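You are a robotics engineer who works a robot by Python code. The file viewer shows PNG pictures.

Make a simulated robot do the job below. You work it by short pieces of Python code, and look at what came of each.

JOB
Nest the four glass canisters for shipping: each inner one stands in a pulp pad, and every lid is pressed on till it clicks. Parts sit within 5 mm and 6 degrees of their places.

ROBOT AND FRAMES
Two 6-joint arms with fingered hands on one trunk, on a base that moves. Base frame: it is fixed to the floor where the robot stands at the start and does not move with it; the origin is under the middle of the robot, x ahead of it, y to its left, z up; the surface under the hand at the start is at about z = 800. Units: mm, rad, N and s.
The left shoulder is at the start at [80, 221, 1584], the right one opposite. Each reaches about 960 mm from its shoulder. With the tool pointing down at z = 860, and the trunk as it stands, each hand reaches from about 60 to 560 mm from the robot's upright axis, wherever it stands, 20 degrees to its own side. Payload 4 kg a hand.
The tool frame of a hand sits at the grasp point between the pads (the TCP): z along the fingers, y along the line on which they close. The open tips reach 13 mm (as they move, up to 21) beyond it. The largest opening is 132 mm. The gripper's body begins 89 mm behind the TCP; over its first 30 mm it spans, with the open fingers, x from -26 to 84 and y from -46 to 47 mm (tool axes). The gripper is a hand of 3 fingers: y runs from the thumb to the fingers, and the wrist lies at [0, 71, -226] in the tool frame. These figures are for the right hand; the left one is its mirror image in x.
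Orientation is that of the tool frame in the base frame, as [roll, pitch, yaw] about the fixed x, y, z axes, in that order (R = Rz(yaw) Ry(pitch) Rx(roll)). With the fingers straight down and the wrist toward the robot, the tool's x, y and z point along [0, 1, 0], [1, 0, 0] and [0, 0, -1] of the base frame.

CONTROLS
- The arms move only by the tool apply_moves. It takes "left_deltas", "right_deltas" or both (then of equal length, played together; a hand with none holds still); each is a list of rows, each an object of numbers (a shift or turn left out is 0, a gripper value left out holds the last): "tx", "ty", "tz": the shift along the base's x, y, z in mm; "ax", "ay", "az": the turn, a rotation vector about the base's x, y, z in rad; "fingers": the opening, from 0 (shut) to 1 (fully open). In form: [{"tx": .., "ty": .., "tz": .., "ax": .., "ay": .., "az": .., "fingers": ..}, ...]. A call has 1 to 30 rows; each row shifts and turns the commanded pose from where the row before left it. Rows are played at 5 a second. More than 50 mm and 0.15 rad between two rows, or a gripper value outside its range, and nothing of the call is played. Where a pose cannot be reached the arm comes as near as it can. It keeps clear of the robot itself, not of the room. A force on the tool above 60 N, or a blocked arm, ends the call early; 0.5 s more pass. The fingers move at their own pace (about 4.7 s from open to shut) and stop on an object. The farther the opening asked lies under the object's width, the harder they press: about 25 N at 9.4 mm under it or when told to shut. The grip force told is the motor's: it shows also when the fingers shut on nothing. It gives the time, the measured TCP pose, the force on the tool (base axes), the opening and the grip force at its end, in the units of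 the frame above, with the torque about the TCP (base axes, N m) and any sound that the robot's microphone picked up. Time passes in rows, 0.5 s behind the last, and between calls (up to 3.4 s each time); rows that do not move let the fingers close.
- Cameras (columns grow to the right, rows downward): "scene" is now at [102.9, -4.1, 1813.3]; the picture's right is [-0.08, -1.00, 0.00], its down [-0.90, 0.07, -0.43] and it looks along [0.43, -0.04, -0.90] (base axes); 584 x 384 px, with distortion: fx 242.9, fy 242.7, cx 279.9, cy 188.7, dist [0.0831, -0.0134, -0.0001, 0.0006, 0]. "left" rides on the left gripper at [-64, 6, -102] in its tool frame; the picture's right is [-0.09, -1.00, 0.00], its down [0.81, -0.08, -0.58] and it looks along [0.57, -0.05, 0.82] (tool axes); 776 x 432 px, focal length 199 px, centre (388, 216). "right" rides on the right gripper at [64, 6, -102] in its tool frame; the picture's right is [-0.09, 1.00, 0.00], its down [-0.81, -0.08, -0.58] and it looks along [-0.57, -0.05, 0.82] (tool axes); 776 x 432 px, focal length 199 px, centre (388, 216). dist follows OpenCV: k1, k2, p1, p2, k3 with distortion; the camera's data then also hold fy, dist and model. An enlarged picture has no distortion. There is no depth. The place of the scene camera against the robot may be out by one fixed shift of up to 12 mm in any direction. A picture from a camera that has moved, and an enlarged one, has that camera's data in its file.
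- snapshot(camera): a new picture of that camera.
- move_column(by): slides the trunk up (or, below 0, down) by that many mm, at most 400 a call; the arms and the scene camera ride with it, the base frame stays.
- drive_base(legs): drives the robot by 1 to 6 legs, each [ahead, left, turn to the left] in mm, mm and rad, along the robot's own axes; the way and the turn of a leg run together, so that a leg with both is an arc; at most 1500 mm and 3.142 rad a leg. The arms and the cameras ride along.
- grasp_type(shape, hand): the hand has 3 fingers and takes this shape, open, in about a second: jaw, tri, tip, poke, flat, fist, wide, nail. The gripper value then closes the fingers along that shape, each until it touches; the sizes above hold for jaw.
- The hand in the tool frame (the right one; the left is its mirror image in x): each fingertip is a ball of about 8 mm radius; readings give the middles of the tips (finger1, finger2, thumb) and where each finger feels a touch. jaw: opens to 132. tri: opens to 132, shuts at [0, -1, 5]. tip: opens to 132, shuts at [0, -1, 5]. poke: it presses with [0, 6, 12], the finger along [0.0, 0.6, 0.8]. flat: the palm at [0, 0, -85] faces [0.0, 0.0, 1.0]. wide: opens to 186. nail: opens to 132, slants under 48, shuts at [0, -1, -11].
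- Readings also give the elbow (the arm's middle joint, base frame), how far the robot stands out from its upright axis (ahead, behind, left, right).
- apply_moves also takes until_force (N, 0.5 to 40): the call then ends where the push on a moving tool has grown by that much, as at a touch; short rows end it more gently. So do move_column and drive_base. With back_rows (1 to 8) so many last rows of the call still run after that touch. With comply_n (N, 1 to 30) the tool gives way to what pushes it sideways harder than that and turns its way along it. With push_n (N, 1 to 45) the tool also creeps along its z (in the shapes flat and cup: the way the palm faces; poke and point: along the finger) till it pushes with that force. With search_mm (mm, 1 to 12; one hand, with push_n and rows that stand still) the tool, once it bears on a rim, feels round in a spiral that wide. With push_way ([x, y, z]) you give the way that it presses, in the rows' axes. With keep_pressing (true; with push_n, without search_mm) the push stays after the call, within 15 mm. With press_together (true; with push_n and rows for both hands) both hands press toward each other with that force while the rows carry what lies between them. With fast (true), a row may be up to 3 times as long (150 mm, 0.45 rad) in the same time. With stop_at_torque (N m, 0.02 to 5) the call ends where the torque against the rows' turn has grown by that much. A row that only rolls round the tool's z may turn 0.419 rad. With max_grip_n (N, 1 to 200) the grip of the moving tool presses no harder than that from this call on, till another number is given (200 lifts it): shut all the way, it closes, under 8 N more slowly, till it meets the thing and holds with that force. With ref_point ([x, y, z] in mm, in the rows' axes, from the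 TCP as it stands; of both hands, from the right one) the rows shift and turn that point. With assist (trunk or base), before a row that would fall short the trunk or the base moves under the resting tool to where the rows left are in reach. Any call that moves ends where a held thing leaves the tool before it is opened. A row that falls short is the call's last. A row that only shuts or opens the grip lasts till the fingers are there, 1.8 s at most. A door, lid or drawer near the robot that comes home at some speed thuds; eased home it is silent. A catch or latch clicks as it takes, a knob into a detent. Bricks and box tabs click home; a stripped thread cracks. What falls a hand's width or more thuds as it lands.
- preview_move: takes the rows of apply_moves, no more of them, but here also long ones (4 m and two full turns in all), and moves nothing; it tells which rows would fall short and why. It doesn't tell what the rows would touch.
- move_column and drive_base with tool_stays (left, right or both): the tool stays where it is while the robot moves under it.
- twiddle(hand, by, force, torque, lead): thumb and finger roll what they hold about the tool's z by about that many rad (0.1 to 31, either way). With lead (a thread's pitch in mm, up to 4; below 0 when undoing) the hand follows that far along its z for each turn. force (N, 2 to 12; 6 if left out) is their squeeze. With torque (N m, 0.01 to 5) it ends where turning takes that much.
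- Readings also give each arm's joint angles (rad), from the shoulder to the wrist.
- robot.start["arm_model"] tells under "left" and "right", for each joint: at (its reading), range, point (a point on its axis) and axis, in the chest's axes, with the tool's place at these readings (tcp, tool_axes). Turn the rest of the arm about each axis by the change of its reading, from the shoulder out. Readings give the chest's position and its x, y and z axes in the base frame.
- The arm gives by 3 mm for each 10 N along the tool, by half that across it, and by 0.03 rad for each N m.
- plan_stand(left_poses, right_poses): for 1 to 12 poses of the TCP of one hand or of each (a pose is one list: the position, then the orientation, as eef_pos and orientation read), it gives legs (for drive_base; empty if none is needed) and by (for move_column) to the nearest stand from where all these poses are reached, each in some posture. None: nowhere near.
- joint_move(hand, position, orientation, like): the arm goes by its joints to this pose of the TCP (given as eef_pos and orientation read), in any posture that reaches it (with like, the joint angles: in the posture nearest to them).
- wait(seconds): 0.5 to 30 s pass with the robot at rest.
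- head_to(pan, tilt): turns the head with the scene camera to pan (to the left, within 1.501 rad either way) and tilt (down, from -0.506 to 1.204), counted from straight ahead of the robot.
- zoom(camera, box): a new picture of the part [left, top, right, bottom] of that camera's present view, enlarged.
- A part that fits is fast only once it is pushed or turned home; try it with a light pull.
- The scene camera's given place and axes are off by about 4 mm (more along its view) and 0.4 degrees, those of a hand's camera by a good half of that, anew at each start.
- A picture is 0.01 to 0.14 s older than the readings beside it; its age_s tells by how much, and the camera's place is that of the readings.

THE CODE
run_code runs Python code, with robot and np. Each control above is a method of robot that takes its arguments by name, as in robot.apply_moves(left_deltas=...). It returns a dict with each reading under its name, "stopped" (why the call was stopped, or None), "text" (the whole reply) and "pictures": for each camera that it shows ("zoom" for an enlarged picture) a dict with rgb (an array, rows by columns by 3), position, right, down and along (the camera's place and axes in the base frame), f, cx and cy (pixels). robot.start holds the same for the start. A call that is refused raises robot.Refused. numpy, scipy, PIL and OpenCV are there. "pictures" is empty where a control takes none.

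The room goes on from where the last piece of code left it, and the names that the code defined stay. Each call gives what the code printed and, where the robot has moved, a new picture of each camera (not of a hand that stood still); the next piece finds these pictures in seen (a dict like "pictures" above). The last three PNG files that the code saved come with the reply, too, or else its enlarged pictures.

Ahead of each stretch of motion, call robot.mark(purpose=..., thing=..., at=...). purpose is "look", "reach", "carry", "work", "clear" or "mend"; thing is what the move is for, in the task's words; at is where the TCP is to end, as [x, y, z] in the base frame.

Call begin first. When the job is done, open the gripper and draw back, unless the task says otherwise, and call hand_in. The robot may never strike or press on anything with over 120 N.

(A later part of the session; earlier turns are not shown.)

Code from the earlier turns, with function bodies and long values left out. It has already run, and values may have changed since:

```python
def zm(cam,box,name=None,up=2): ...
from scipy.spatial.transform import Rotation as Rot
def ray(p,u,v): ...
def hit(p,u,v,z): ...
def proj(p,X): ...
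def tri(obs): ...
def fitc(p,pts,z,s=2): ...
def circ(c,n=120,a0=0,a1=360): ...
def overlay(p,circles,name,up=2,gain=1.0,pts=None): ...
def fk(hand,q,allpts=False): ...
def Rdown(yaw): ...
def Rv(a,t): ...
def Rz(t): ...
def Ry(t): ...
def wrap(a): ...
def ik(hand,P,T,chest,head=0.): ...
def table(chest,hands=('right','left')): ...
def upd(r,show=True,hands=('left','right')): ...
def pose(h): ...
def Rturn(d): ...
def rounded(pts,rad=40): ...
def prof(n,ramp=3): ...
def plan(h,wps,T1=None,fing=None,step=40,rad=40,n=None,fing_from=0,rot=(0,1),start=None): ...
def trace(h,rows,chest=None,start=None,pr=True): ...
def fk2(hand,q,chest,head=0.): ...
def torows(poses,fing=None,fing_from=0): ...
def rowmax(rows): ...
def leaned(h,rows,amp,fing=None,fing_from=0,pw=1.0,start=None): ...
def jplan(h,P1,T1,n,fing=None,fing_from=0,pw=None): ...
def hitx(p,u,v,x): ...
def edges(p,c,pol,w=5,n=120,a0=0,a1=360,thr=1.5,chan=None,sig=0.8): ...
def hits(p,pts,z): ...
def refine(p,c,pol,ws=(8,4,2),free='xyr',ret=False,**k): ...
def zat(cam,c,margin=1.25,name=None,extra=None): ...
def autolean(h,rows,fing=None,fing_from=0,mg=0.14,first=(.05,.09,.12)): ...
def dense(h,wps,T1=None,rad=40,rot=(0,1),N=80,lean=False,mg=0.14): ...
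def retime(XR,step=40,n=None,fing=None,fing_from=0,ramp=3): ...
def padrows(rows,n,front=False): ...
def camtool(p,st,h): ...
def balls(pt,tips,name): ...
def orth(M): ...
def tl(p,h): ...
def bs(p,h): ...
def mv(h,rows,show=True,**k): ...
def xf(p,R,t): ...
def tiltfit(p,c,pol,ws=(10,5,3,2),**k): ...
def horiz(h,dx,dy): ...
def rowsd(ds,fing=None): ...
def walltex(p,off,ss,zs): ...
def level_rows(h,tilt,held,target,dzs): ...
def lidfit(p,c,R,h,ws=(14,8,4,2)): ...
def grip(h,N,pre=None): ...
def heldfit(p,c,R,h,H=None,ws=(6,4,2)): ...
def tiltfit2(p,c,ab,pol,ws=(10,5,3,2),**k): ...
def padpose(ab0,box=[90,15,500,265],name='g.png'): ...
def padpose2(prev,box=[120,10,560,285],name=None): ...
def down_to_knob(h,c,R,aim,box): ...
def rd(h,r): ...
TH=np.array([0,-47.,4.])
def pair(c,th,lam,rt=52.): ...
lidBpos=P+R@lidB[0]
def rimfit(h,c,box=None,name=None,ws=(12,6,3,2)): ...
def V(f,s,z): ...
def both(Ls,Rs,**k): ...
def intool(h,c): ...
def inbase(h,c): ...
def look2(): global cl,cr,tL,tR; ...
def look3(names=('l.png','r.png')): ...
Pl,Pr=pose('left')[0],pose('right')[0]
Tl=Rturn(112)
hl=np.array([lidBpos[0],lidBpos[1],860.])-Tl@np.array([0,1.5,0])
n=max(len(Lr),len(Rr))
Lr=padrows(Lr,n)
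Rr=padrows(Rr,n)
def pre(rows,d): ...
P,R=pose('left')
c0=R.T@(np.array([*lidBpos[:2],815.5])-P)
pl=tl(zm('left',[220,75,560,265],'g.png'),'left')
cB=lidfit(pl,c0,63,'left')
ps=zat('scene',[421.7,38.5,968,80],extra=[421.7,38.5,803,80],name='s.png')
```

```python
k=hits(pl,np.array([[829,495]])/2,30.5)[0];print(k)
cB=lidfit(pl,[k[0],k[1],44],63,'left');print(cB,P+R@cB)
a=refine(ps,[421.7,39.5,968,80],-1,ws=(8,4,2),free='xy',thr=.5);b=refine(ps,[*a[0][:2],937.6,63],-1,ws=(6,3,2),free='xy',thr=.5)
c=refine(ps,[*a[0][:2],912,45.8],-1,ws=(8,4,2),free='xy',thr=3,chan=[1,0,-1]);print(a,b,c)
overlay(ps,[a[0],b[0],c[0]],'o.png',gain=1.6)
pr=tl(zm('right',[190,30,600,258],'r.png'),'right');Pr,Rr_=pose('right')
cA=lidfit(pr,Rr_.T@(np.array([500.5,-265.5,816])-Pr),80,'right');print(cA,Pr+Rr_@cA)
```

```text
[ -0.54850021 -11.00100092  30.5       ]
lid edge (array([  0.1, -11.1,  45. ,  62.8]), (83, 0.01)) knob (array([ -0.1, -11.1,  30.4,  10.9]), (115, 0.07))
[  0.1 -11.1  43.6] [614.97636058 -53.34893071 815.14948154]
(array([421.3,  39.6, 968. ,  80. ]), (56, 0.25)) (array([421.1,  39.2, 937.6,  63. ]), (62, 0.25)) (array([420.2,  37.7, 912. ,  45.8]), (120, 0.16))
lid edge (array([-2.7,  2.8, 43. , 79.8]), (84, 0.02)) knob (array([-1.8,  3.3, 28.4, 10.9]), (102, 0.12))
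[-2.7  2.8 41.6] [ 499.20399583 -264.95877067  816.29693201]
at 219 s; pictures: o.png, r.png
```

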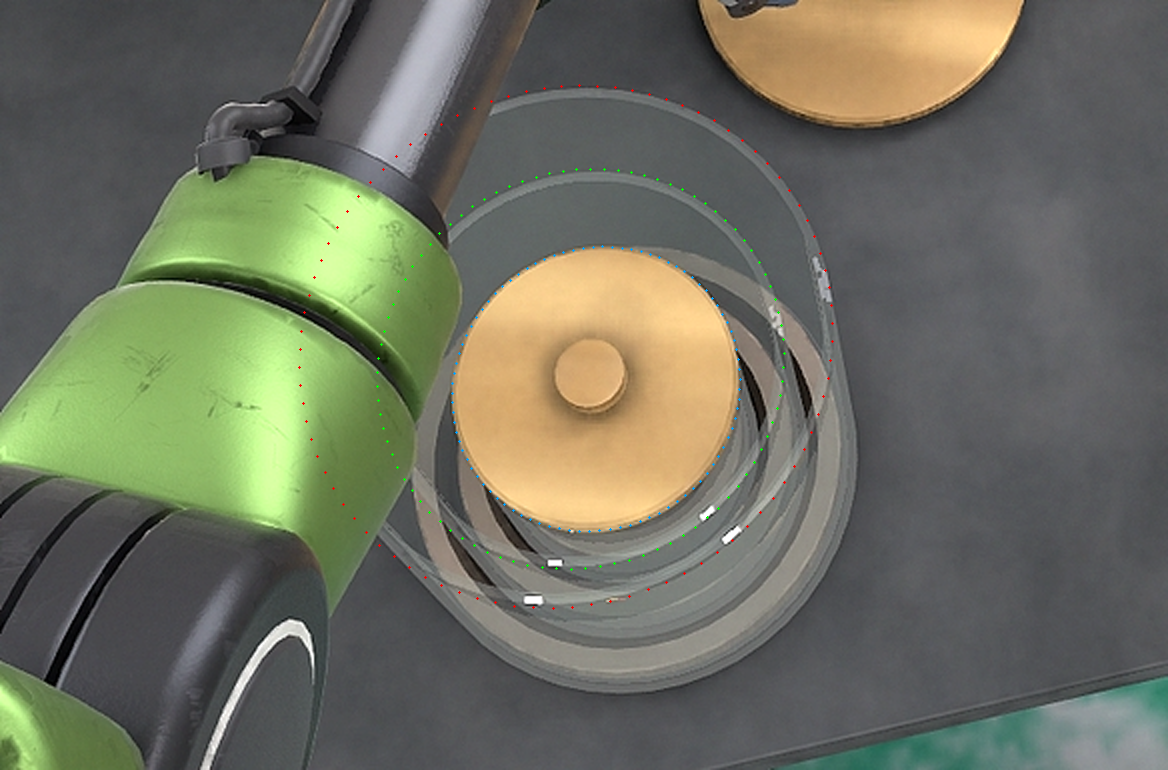

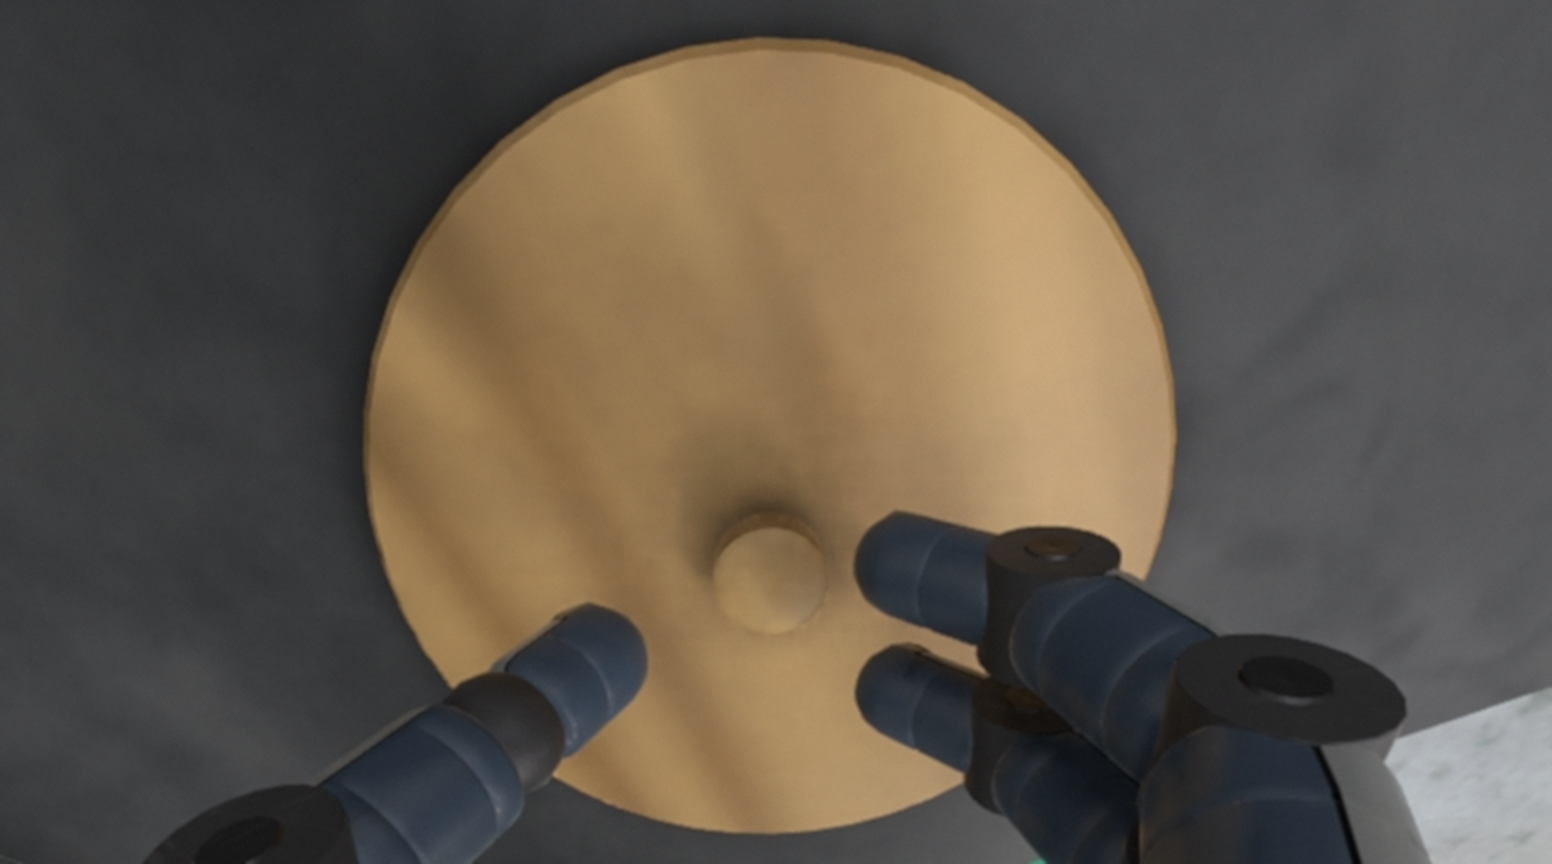

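```python
def knobrows(h,c,aim):
    d=horiz(h,c[0]-aim[0],c[1]-aim[1]);dz=c[2]-aim[2];w=np.diff(np.r_[0,prof(7,2)]);u=[.25,.4,.35,0,0,0,0]
    return rowsd([d*u[i]+[0,0,-dz*w[i]] for i in range(7)])
r=upd(robot.apply_moves(left_deltas=knobrows('left',cB,[0,1.8,15]),right_deltas=knobrows('right',[-2.3,3,41.6],[.3,1.8,14.8]),until_force=3),show=False);rd('left',r);rd('right',r)
pl=tl(zm('left',[200,70,580,282],'g.png'),'left');cB=lidfit(pl,[0,1.8,15],63,'left');print(cB)
pr=tl(zm('right',[160,22,620,278]),'right');cA=lidfit(pr,[.3,1.8,14.8],80,'right');print(cA)
pn=bs(zm('right',[0,280,272,431],'n.png'),'right')
overlay(pn,[[435.5,42,913.5,45.8],[435.5,42,883,28.8],[435.5,42,938,63]],'n.png',gain=1.6)
```

```text
221.2 [615.8, -55.0, 828.9] [-0.2, -0.1, 0.8] None [-0.03, 0.0, 0.0] None 
221.2 [497.8, -264.1, 832.8] [0.6, -0.7, -0.5] None [0.01, -0.02, 0.01] None 
lid edge (array([-0.9,  2.3, 15.2, 62.8]), (81, 0.02)) knob (array([-1.3,  2.3,  0.6, 10.9]), (116, 0.07))
[-0.9  2.3 13.8]
lid edge (array([ 0.5,  0.7, 17.6, 79.8]), (85, 0.08)) knob (array([ 1.6,  1. ,  3. , 10.9]), (111, 0.1))
[ 0.5  0.7 16.2]
at 221 s; pictures: scene, right, left, g.png, n.png
```

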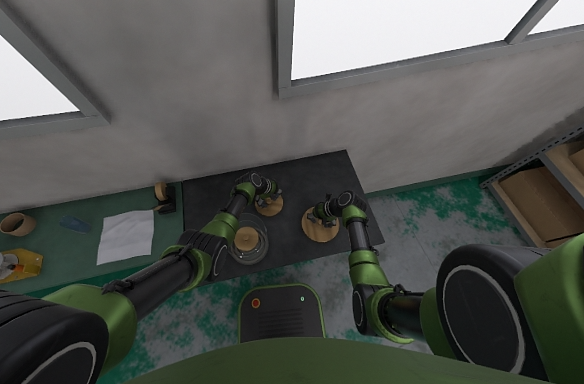

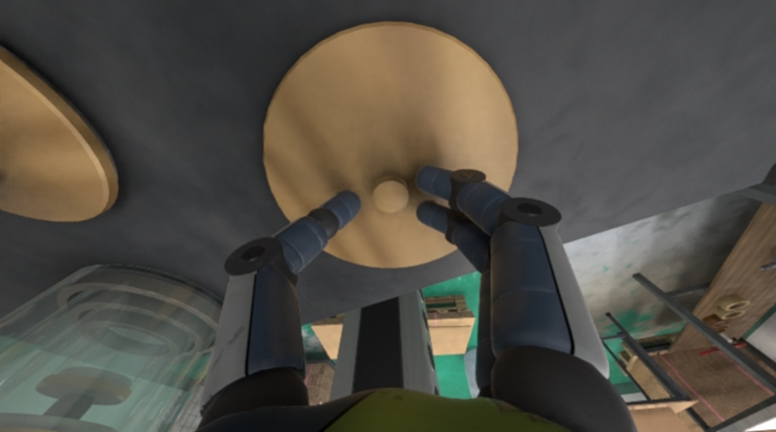

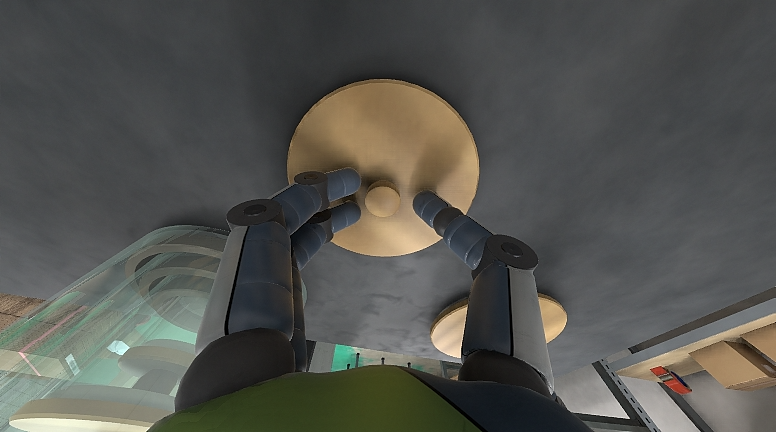

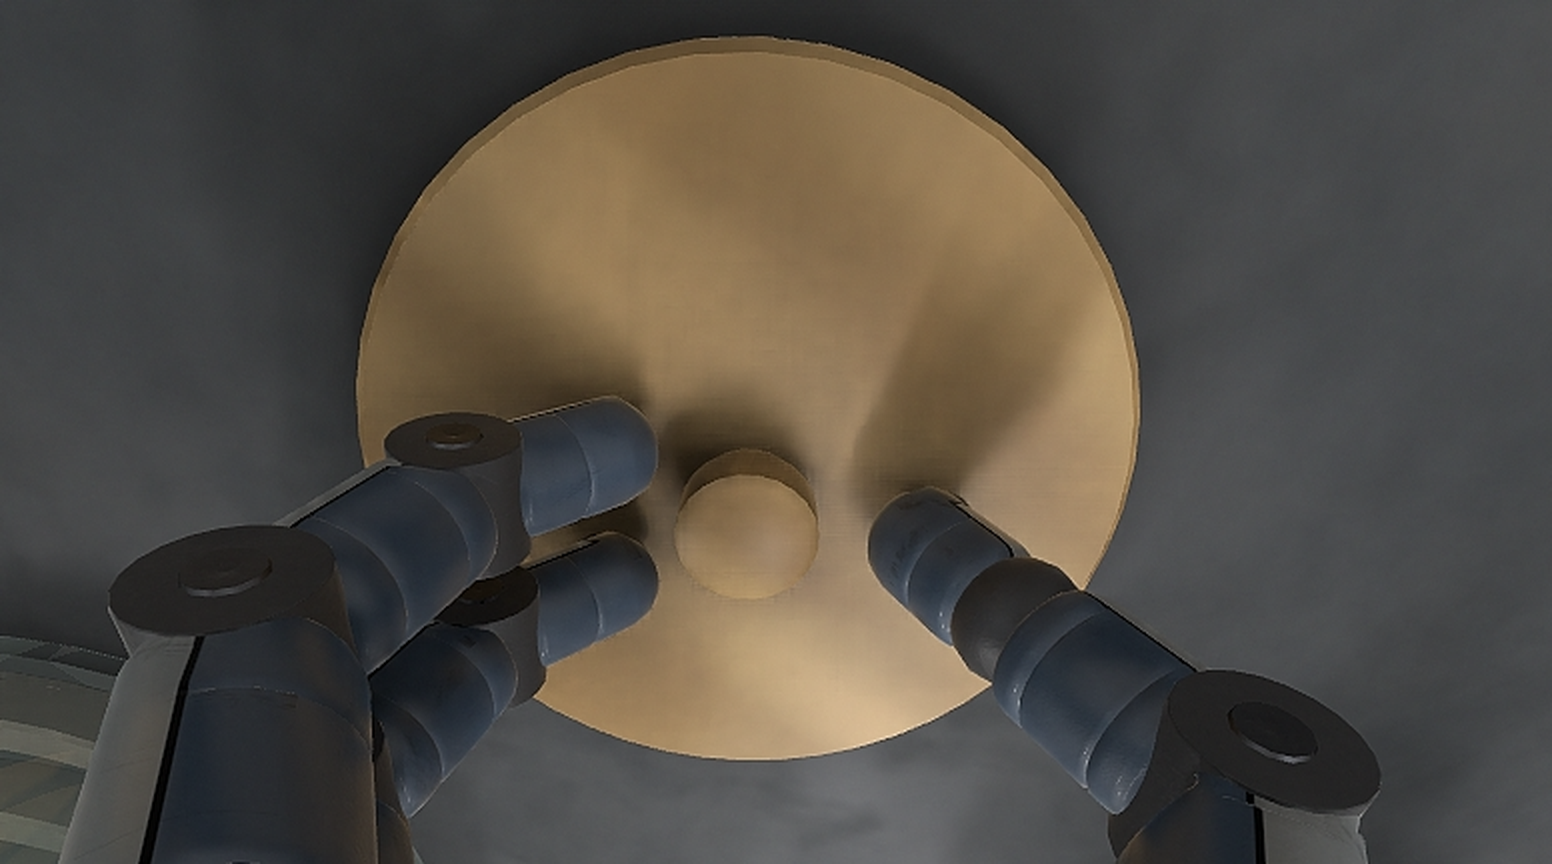

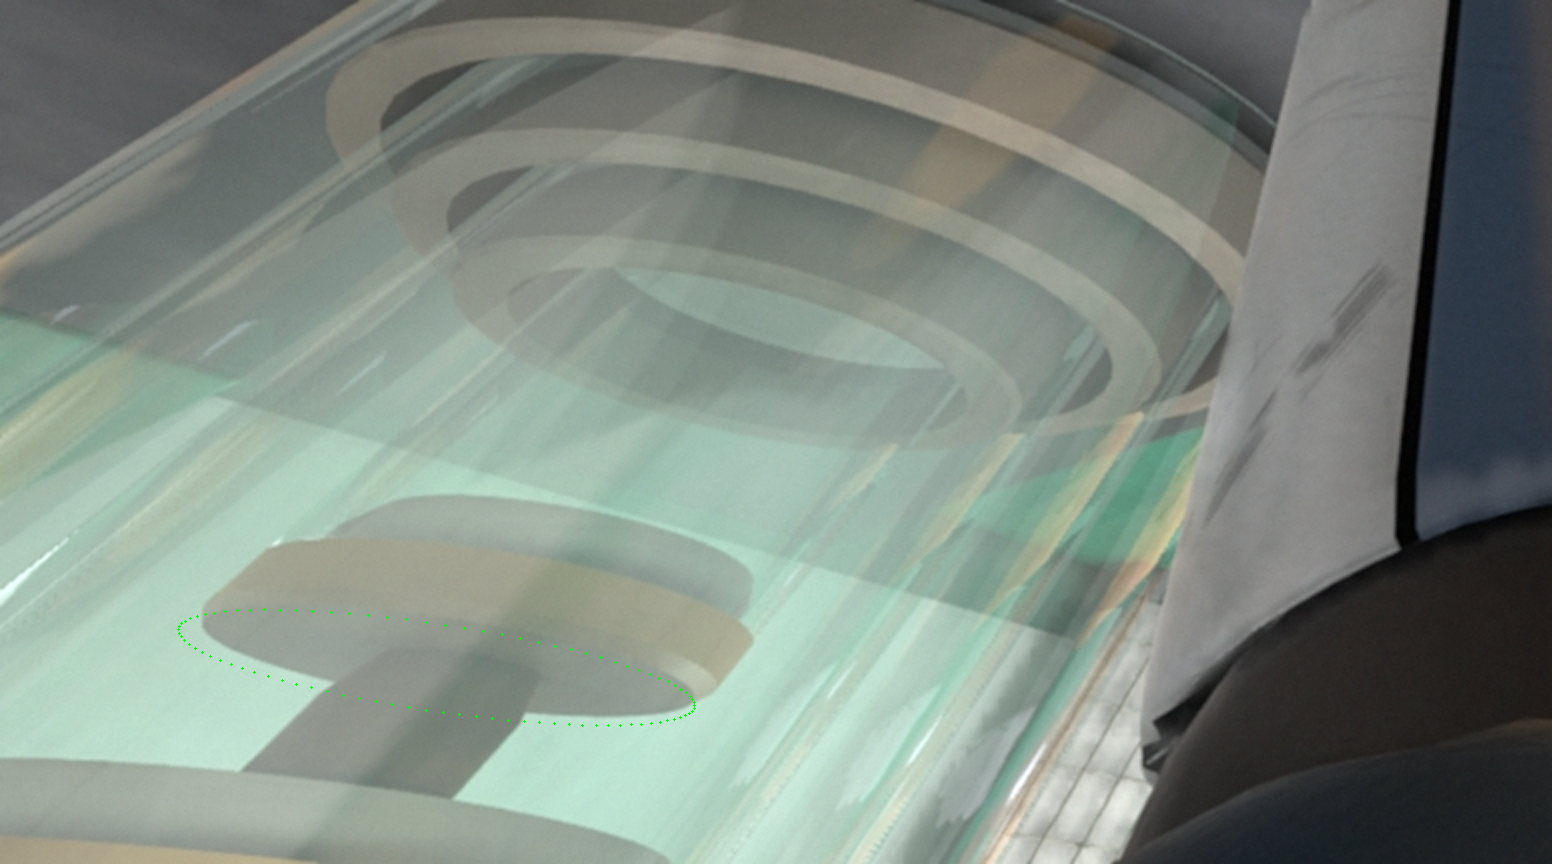

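```python
L=[dict(tz=.4,fingers=0.)]+[dict(fingers=0.)]*6
Rr=[dict(tz=-1.3,fingers=0.)]+[dict(fingers=0.)]*6
r=upd(robot.apply_moves(left_deltas=L,right_deltas=Rr,max_grip_n=22))
pl=tl(zm('left',[200,70,580,282],'g.png'),'left');lidB=tiltfit(pl,[0,3,15.3,62.8],-1,thr=3,chan=[1,0,-1]);print(lidB)
pr=tl(zm('right',[150,12,630,280],'r.png'),'right');lidA=tiltfit(pr,[0,3,16,79.8],-1,thr=3,chan=[1,0,-1]);print(lidA)
P,R=pose('left')
tgt=np.array([437,41,1012.])-Rturn(112)@np.array([*lidB[0][:2],0])
rows=retime(dense('left',[[P[0]-8,P[1]+4,1016],tgt],Rturn(112),rad=45),step=34)
for a in trace('left',rows): print(np.round(a[0]),'gap',round(np.linalg.norm(a[0][:2]-[437,38])-143),'bottom',round(a[0][2]-29))
```

```text
time_s: 223.2
left_eef_pos: [615.5, -55.5, 830.9]
left_orientation: [3.137, -0.002, -2.759]
left_contact_force: [-0.6, -0.3, 0.2]
left_mean force: [0.1, -0.3, 0.09]
left_torque: [0.0, 0.02, 0.01]
left_width: 13.8
left_grasp_force: 17.8
left_shape: jaw
left_fingertips: [[-11.5, 13.7, 4.0], [11.9, 15.3, 5.2], [0.1, -13.1, 2.8]]
left_touch: [[-6.5, 10.7, 4.0], [7.7, 10.0, 4.9], [0.6, -7.1, 3.2]]
right_eef_pos: [497.5, -262.3, 832.3]
right_orientation: [3.139, -0.004, -0.26]
right_contact_force: [-1.3, -0.1, 0.1]
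right_mean force: [-0.27, -0.11, 0.07]
right_torque: [0.0, 0.02, -0.02]
right_width: 13.6
right_grasp_force: 17.8
right_shape: jaw
right_fingertips: [[12.4, 14.0, 5.1], [-12.4, 10.6, 5.2], [-0.2, -13.9, 2.4]]
right_touch: [[8.9, 9.5, 6.4], [-7.1, 7.5, 6.0], [-0.6, -9.2, 5.1]]
robot x, y, heading: [82.6, -64.3, -0.002]
chest position: [84.1, -62.4, 1585.1]
(array([-0.3,  3.3, 15.9]), array([1. , 0.1]), 141, 0.003)
(array([ 2. ,  1.2, 16.8]), array([ 0.2, -0.6]), 143, 0.007)
14 rows, margins [0.74 0.86 1.01 0.93 0.87 0.81 0.74 0.7  0.68 0.67 0.61 0.55 0.51 0.5 ]
[615. -55. 837.] gap 58 bottom 808
[614. -55. 854.] gap 57 bottom 825
[613. -54. 882.] gap 56 bottom 853
[612. -54. 914.] gap 54 bottom 885
[610. -53. 947.] gap 53 bottom 918
[609. -52. 979.] gap 51 bottom 950
[ 596.  -45. 1006.] gap 36 bottom 977
[ 569.  -31. 1015.] gap 6 bottom 986
[ 540.  -16. 1014.] gap -26 bottom 985
[ 5.120e+02 -1.000e+00  1.014e+03] gap -58 bottom 985
[ 484.   14. 1013.] gap -91 bottom 984
[ 459.   27. 1012.] gap -118 bottom 983
[ 444.   35. 1012.] gap -136 bottom 983
[ 438.   38. 1012.] gap -142 bottom 983
at 223 s; pictures: scene, right, left, g.png, r.png
```

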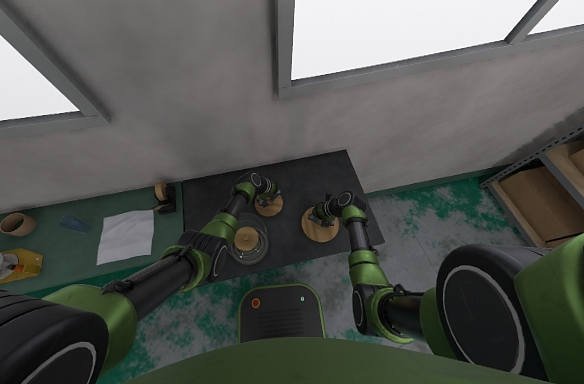

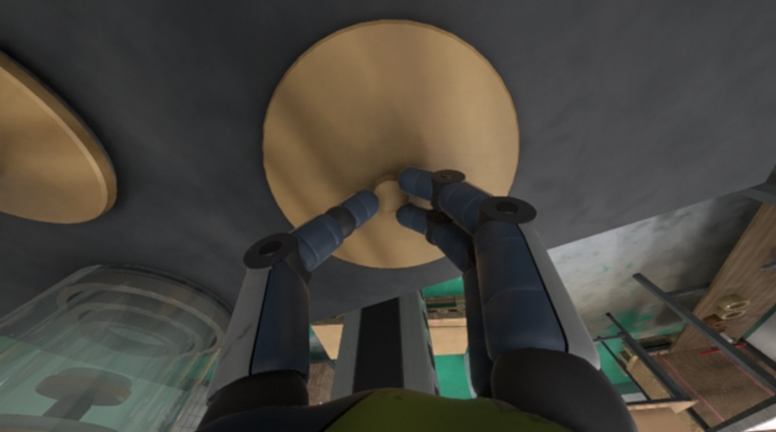

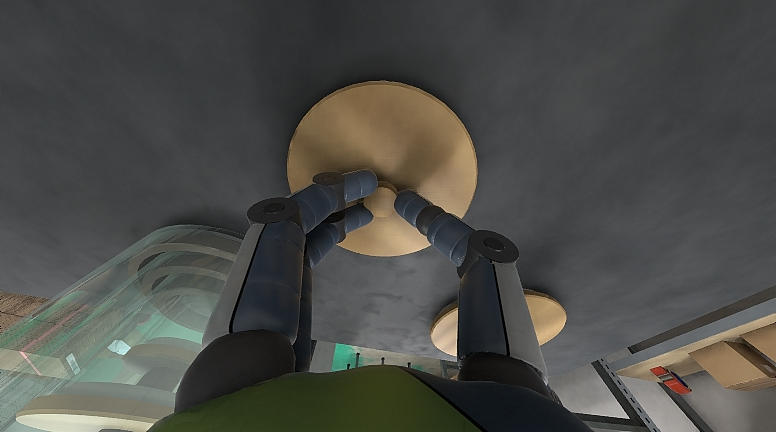

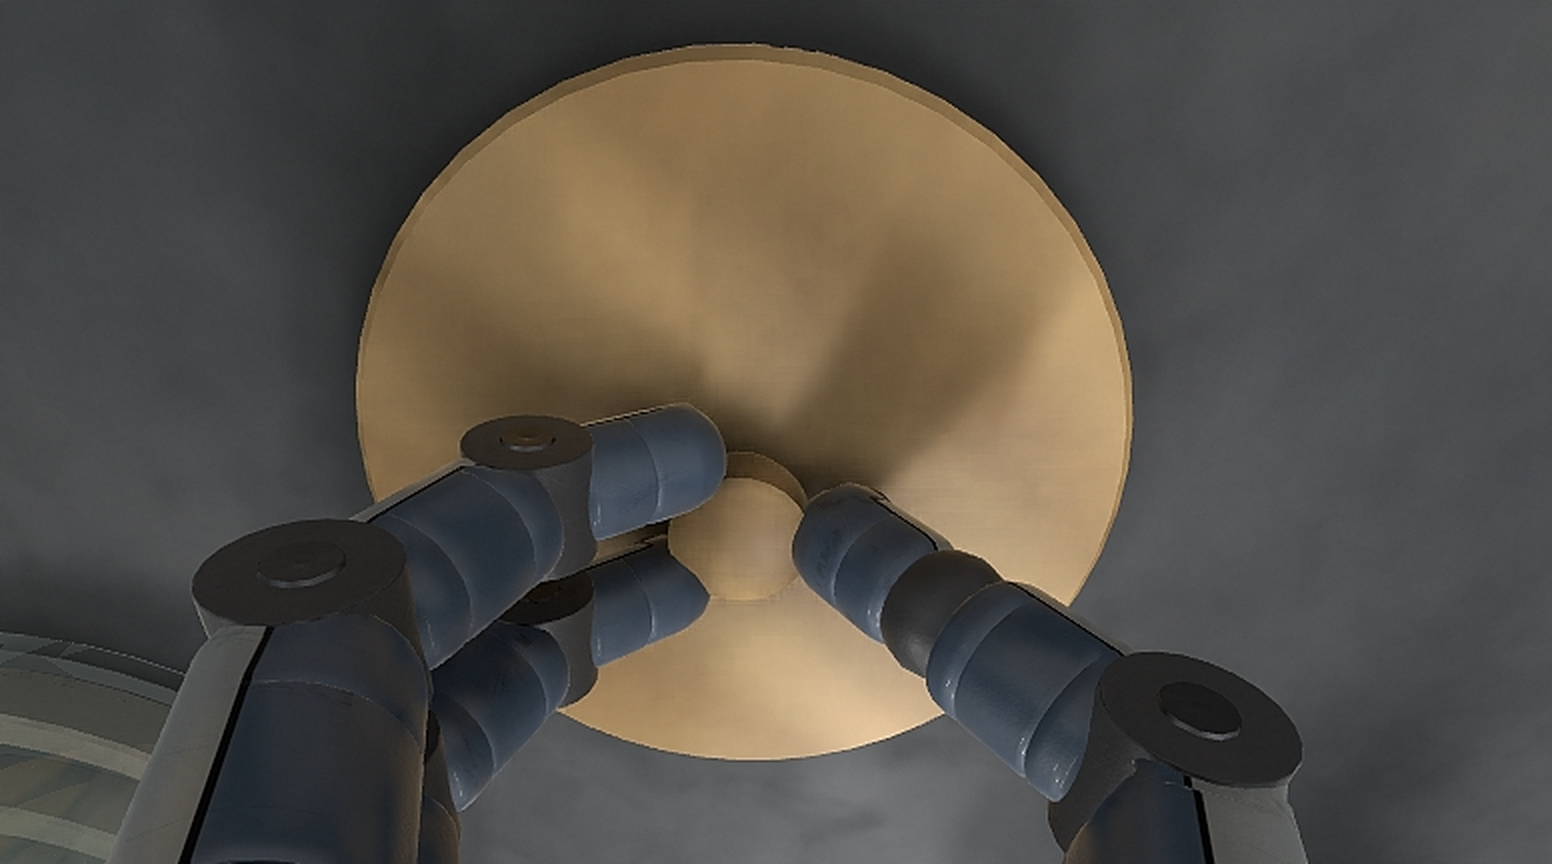

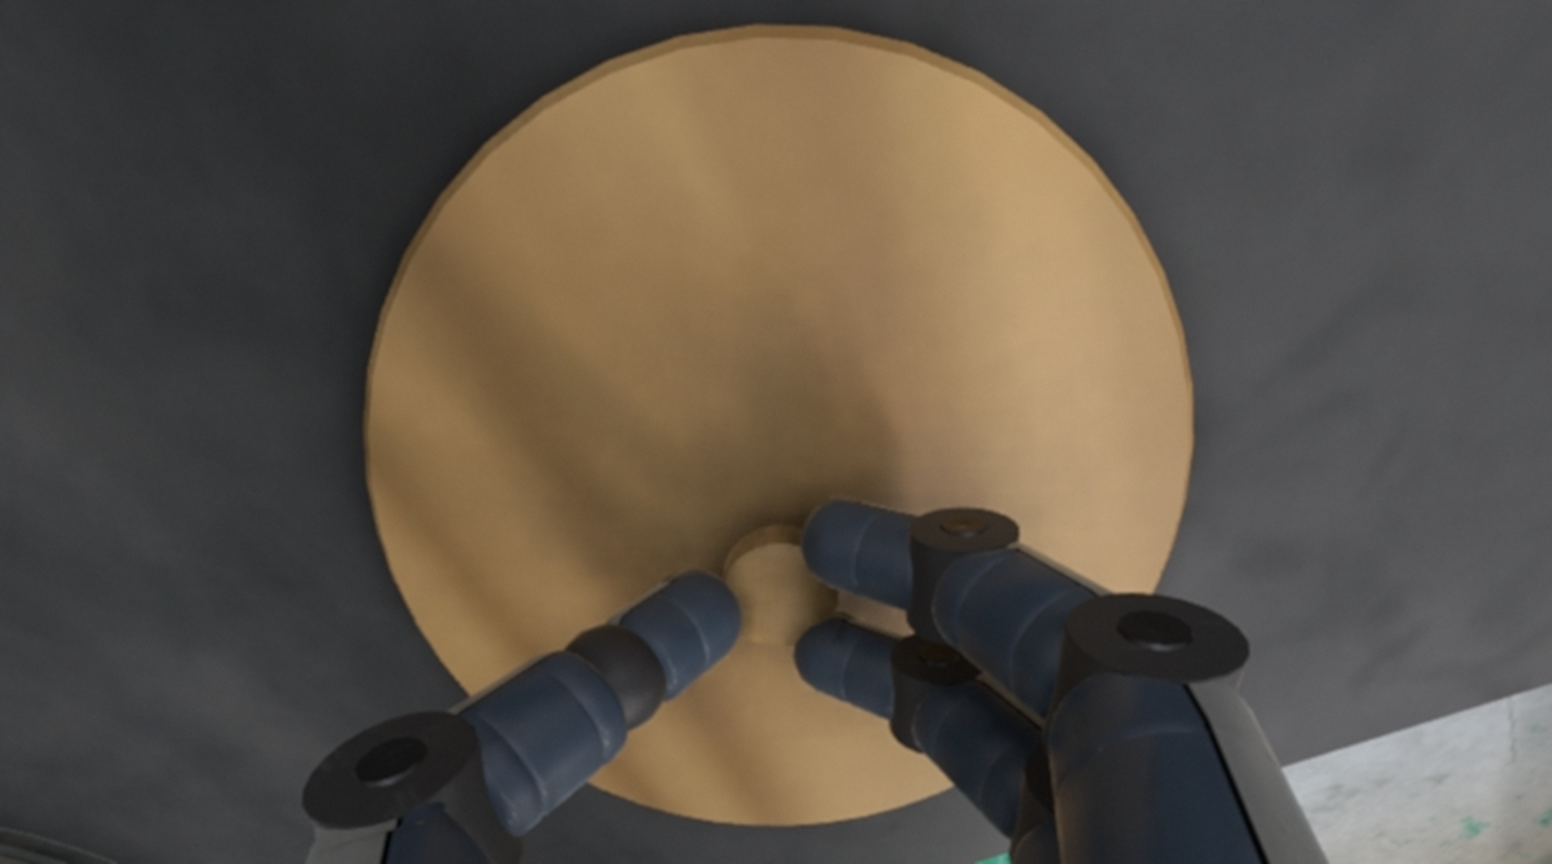

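```python
robot.mark(purpose='carry',thing='lid of the second canister',at=[438,38,958])
d=horiz('right',1.3,-.6)
Rr=[dict(fingers=23/132,tz=.01),dict(tz=.01),dict(tz=.01),dict(tx=float(d[0]),ty=float(d[1]),tz=-1.4),dict(tz=-1.1),dict(tz=-.01)]+[dict(fingers=0.,tz=-.01)]+[dict(tx=0.)]*7
r=upd(robot.apply_moves(left_deltas=rows,right_deltas=Rr))
pr=tl(zm('right',[150,12,630,280]),'right');lidA=tiltfit(pr,[0.5,2.5,14.5,79.8],-1,thr=3,chan=[1,0,-1]);print(lidA)
pz=zm('left',[200,45,580,257],'g.png');pl=tl(pz,'left');lidB=tiltfit(pl,[0,3,15.9,62.8],-1,thr=3,chan=[1,0,-1]);print(lidB,inbase('left',lidB[0]))
pz=zm('left',[280,45,490,162],'z.png');pb=bs(pz,'left')
overlay(pb,[[437,41,967,80],[437,41,937,63]],'o.png',gain=1.7)
```

```text
time_s: 226.6
left_eef_pos: [438.7, 37.8, 1011.3]
left_orientation: [-3.139, 0.005, -2.755]
left_contact_force: [0.5, -0.5, -0.8]
left_torque: [0.0, 0.02, -0.03]
left_width: 13.7
left_grasp_force: 22.2
left_shape: jaw
left_fingertips: [[-11.5, 13.7, 4.0], [11.9, 15.3, 5.2], [0.1, -13.1, 2.8]]
left_touch: [[-6.6, 10.0, 4.0], [8.8, 11.0, 5.4], [0.4, -6.8, 3.1]]
right_eef_pos: [499.4, -263.1, 829.3]
right_orientation: [3.134, -0.005, -0.259]
right_contact_force: [0.1, -0.1, -1.1]
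right_torque: [-0.01, 0.02, -0.01]
right_width: 15.8
right_grasp_force: 21.4
right_shape: jaw
right_fingertips: [[11.6, 13.3, 5.5], [-11.5, 13.1, 3.4], [-0.3, -15.0, 2.8]]
right_touch: [[8.1, 9.1, 4.7], [-6.8, 9.9, 3.5], [1.6, -9.1, 3.1]]
robot x, y, heading: [82.6, -64.3, -0.002]
chest position: [82.7, -61.8, 1582.4]
(array([ 0.4,  1.3, 13.3]), array([ 0.7, -0.5]), 145, 0.003)
(array([-0.6,  3.1, 15.8]), array([ 2.6, -1.1]), 141, 0.056) [438.17556     40.8892856  995.49521347]
at 227 s; pictures: scene, right, left, g.png, z.png, o.png
```

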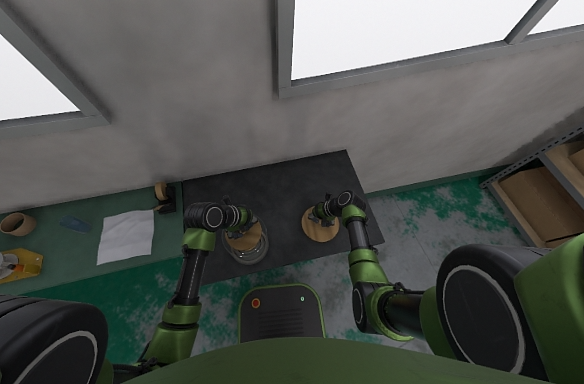

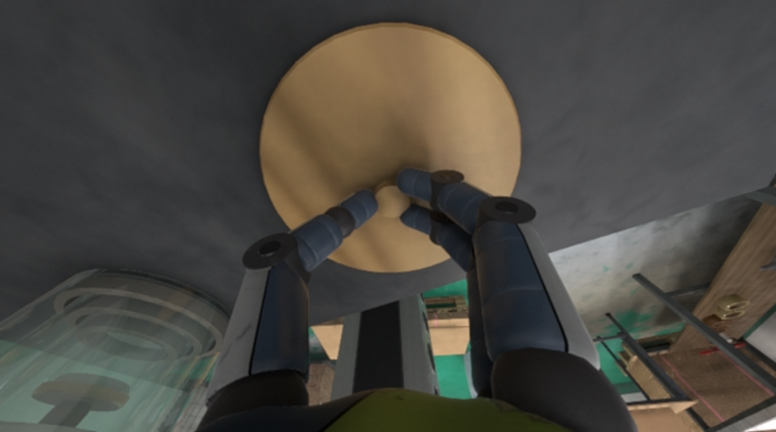

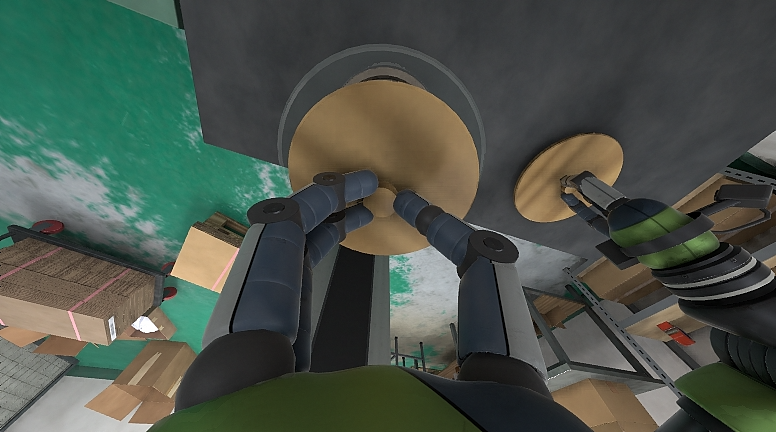

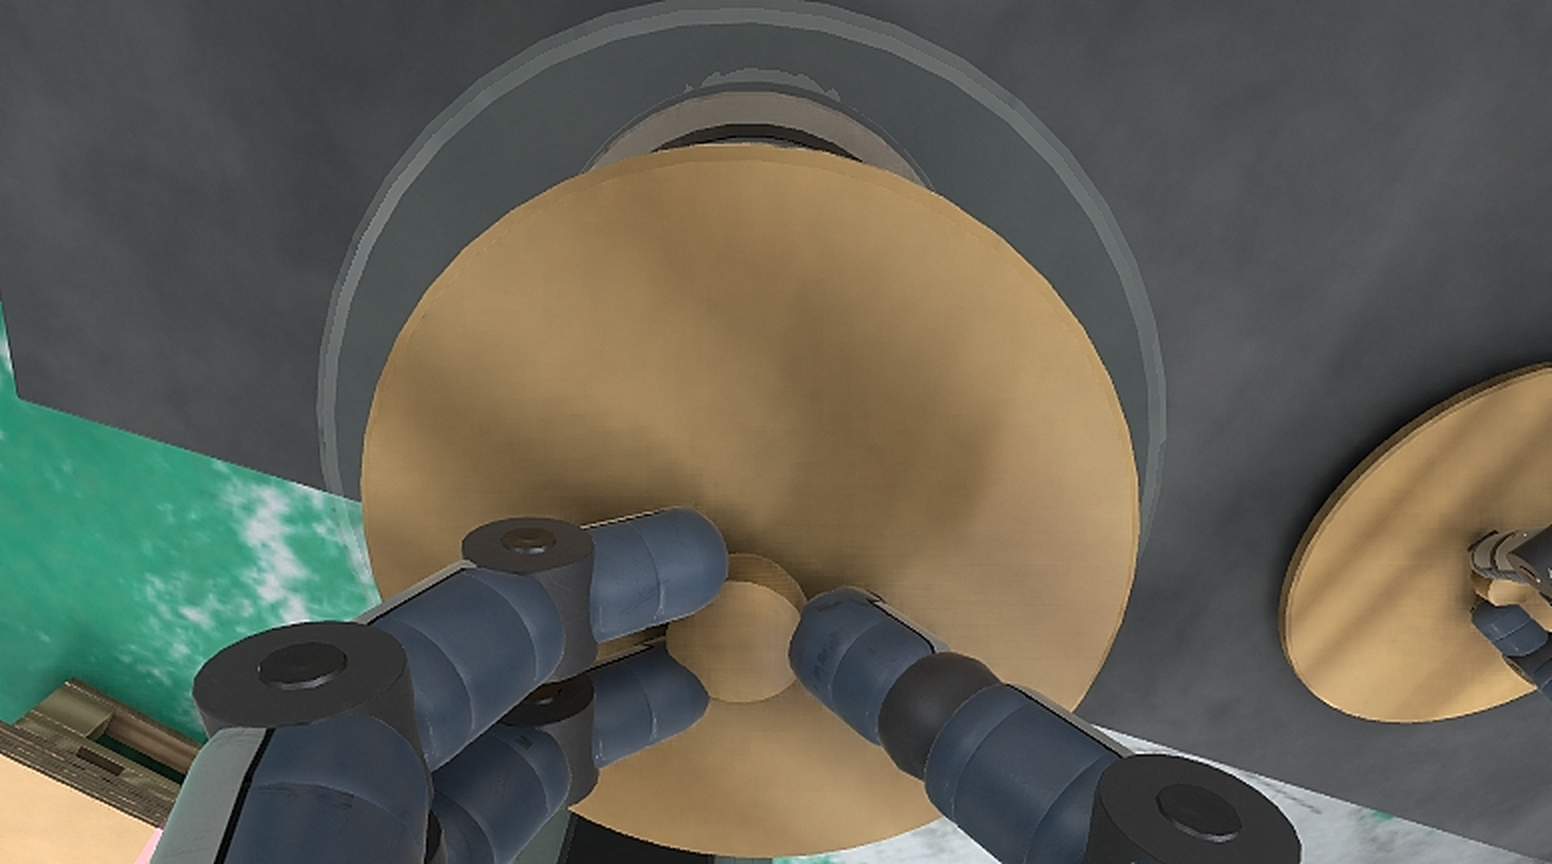

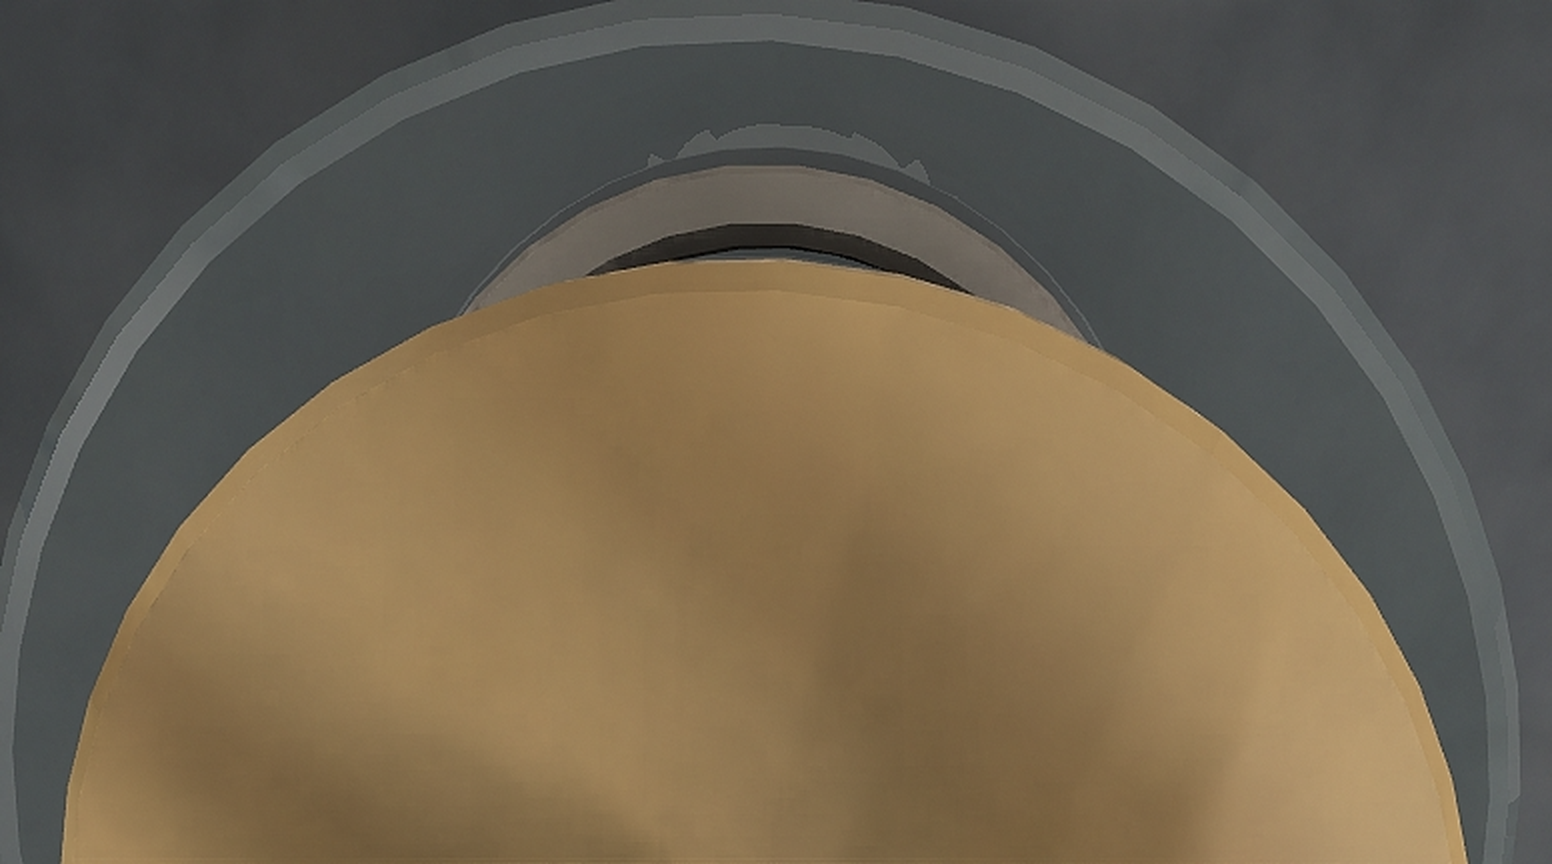

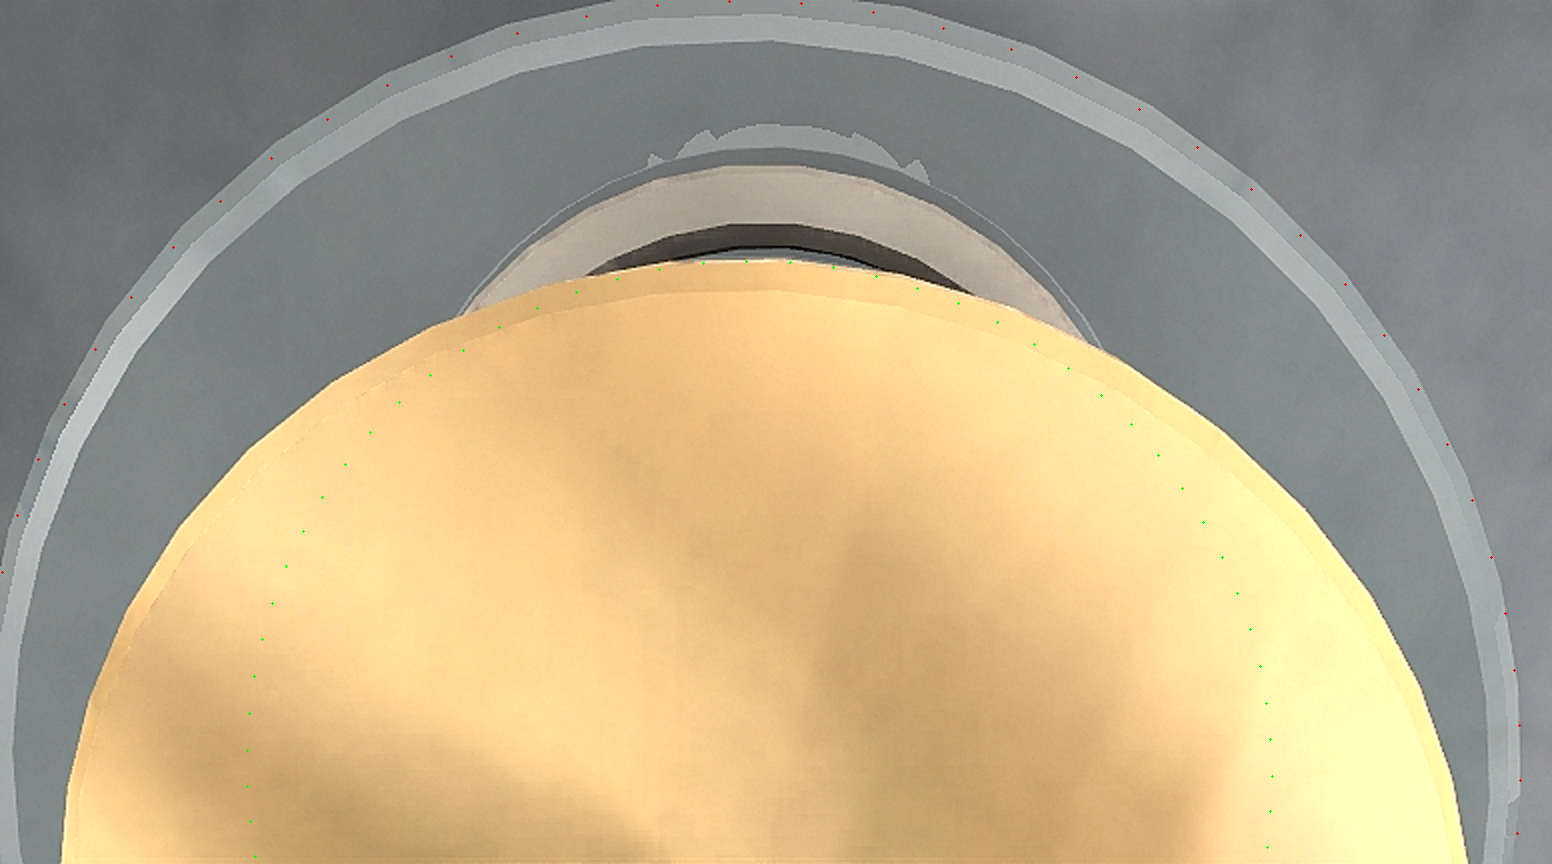

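```python
def Afit(h,box,c=(437.5,41,967),name=None):
    p=bs(zm(h,box),h);a=refine(p,[*c,80],-1,ws=(8,4,2),free='xyz',thr=.6);t=tiltfit(p,a[0],-1,ws=(3,2),thr=.6);i=refine(p,[*a[0][:3],77],-1,ws=(2,),free='xyz',thr=.6);print('A',a,t,'inner',i)
    if name: overlay(p,[a[0]],name,gain=1.5)
    return a[0][:3]
a=Afit('left',[200,25,580,237])
rows=level_rows('left',lidB[1],lidB[0],intool('left',a+[-.1,-.1,-30.3]),[4,8,10,9,6,2])
r=mv('left',rows)
pl=tl(zm('left',[200,60,580,272]),'left');lidB=tiltfit(pl,[*lidB[0],62.8],-1,thr=3,chan=[1,0,-1]);P,R=pose('left');print(lidB,inbase('left',lidB[0]),R@Rot.from_rotvec([*np.radians(lidB[1]),0]).as_matrix()[:,2])
a=Afit('left',[150,10,630,277],c=a,name='o.png')
```

```text
A (array([437.6,  41.4, 966.5,  80. ]), (64, 0.05)) (array([437.6,  41.3, 966.6]), array([0.1, 0.2]), 98, 0.051) inner (array([437.7,  41.6, 966.6,  77. ]), (6, 0.24))
gap 59.4 shift [-0.  -0.1] turn deg [2.  2.3 0. ]
time_s: 228.3
left_eef_pos: [437.9, 38.0, 973.1]
left_orientation: [3.093, -0.024, -2.757]
left_contact_force: [0.7, 0.6, 0.1]
left_torque: [0.0, -0.01, -0.01]
left_width: 13.7
left_grasp_force: 22.2
left_shape: jaw
left_fingertips: [[-11.5, 13.7, 4.0], [11.9, 15.3, 5.2], [0.1, -13.1, 2.8]]
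left_touch: [[-7.3, 9.6, 4.1], [8.5, 11.1, 5.4], [0.7, -6.5, 2.8]]
robot x, y, heading: [82.6, -64.3, -0.002]
chest position: [82.8, -61.8, 1582.4]
(array([-0.6,  3. , 15.8]), array([ 2.6, -1.2]), 141, 0.048) [436.69604712  41.57324011 957.454475  ] [-0.00404247  0.00182328 -0.99999017]
A (array([435.9,  41. , 967.5,  80. ]), (75, 0.05)) (array([436. ,  41. , 967.4]), array([-0. ,  0.2]), 112, 0.054) inner (array([435.1,  40.5, 966.4,  77. ]), (8, 0.42))
at 228 s; pictures: scene, left, o.png
```

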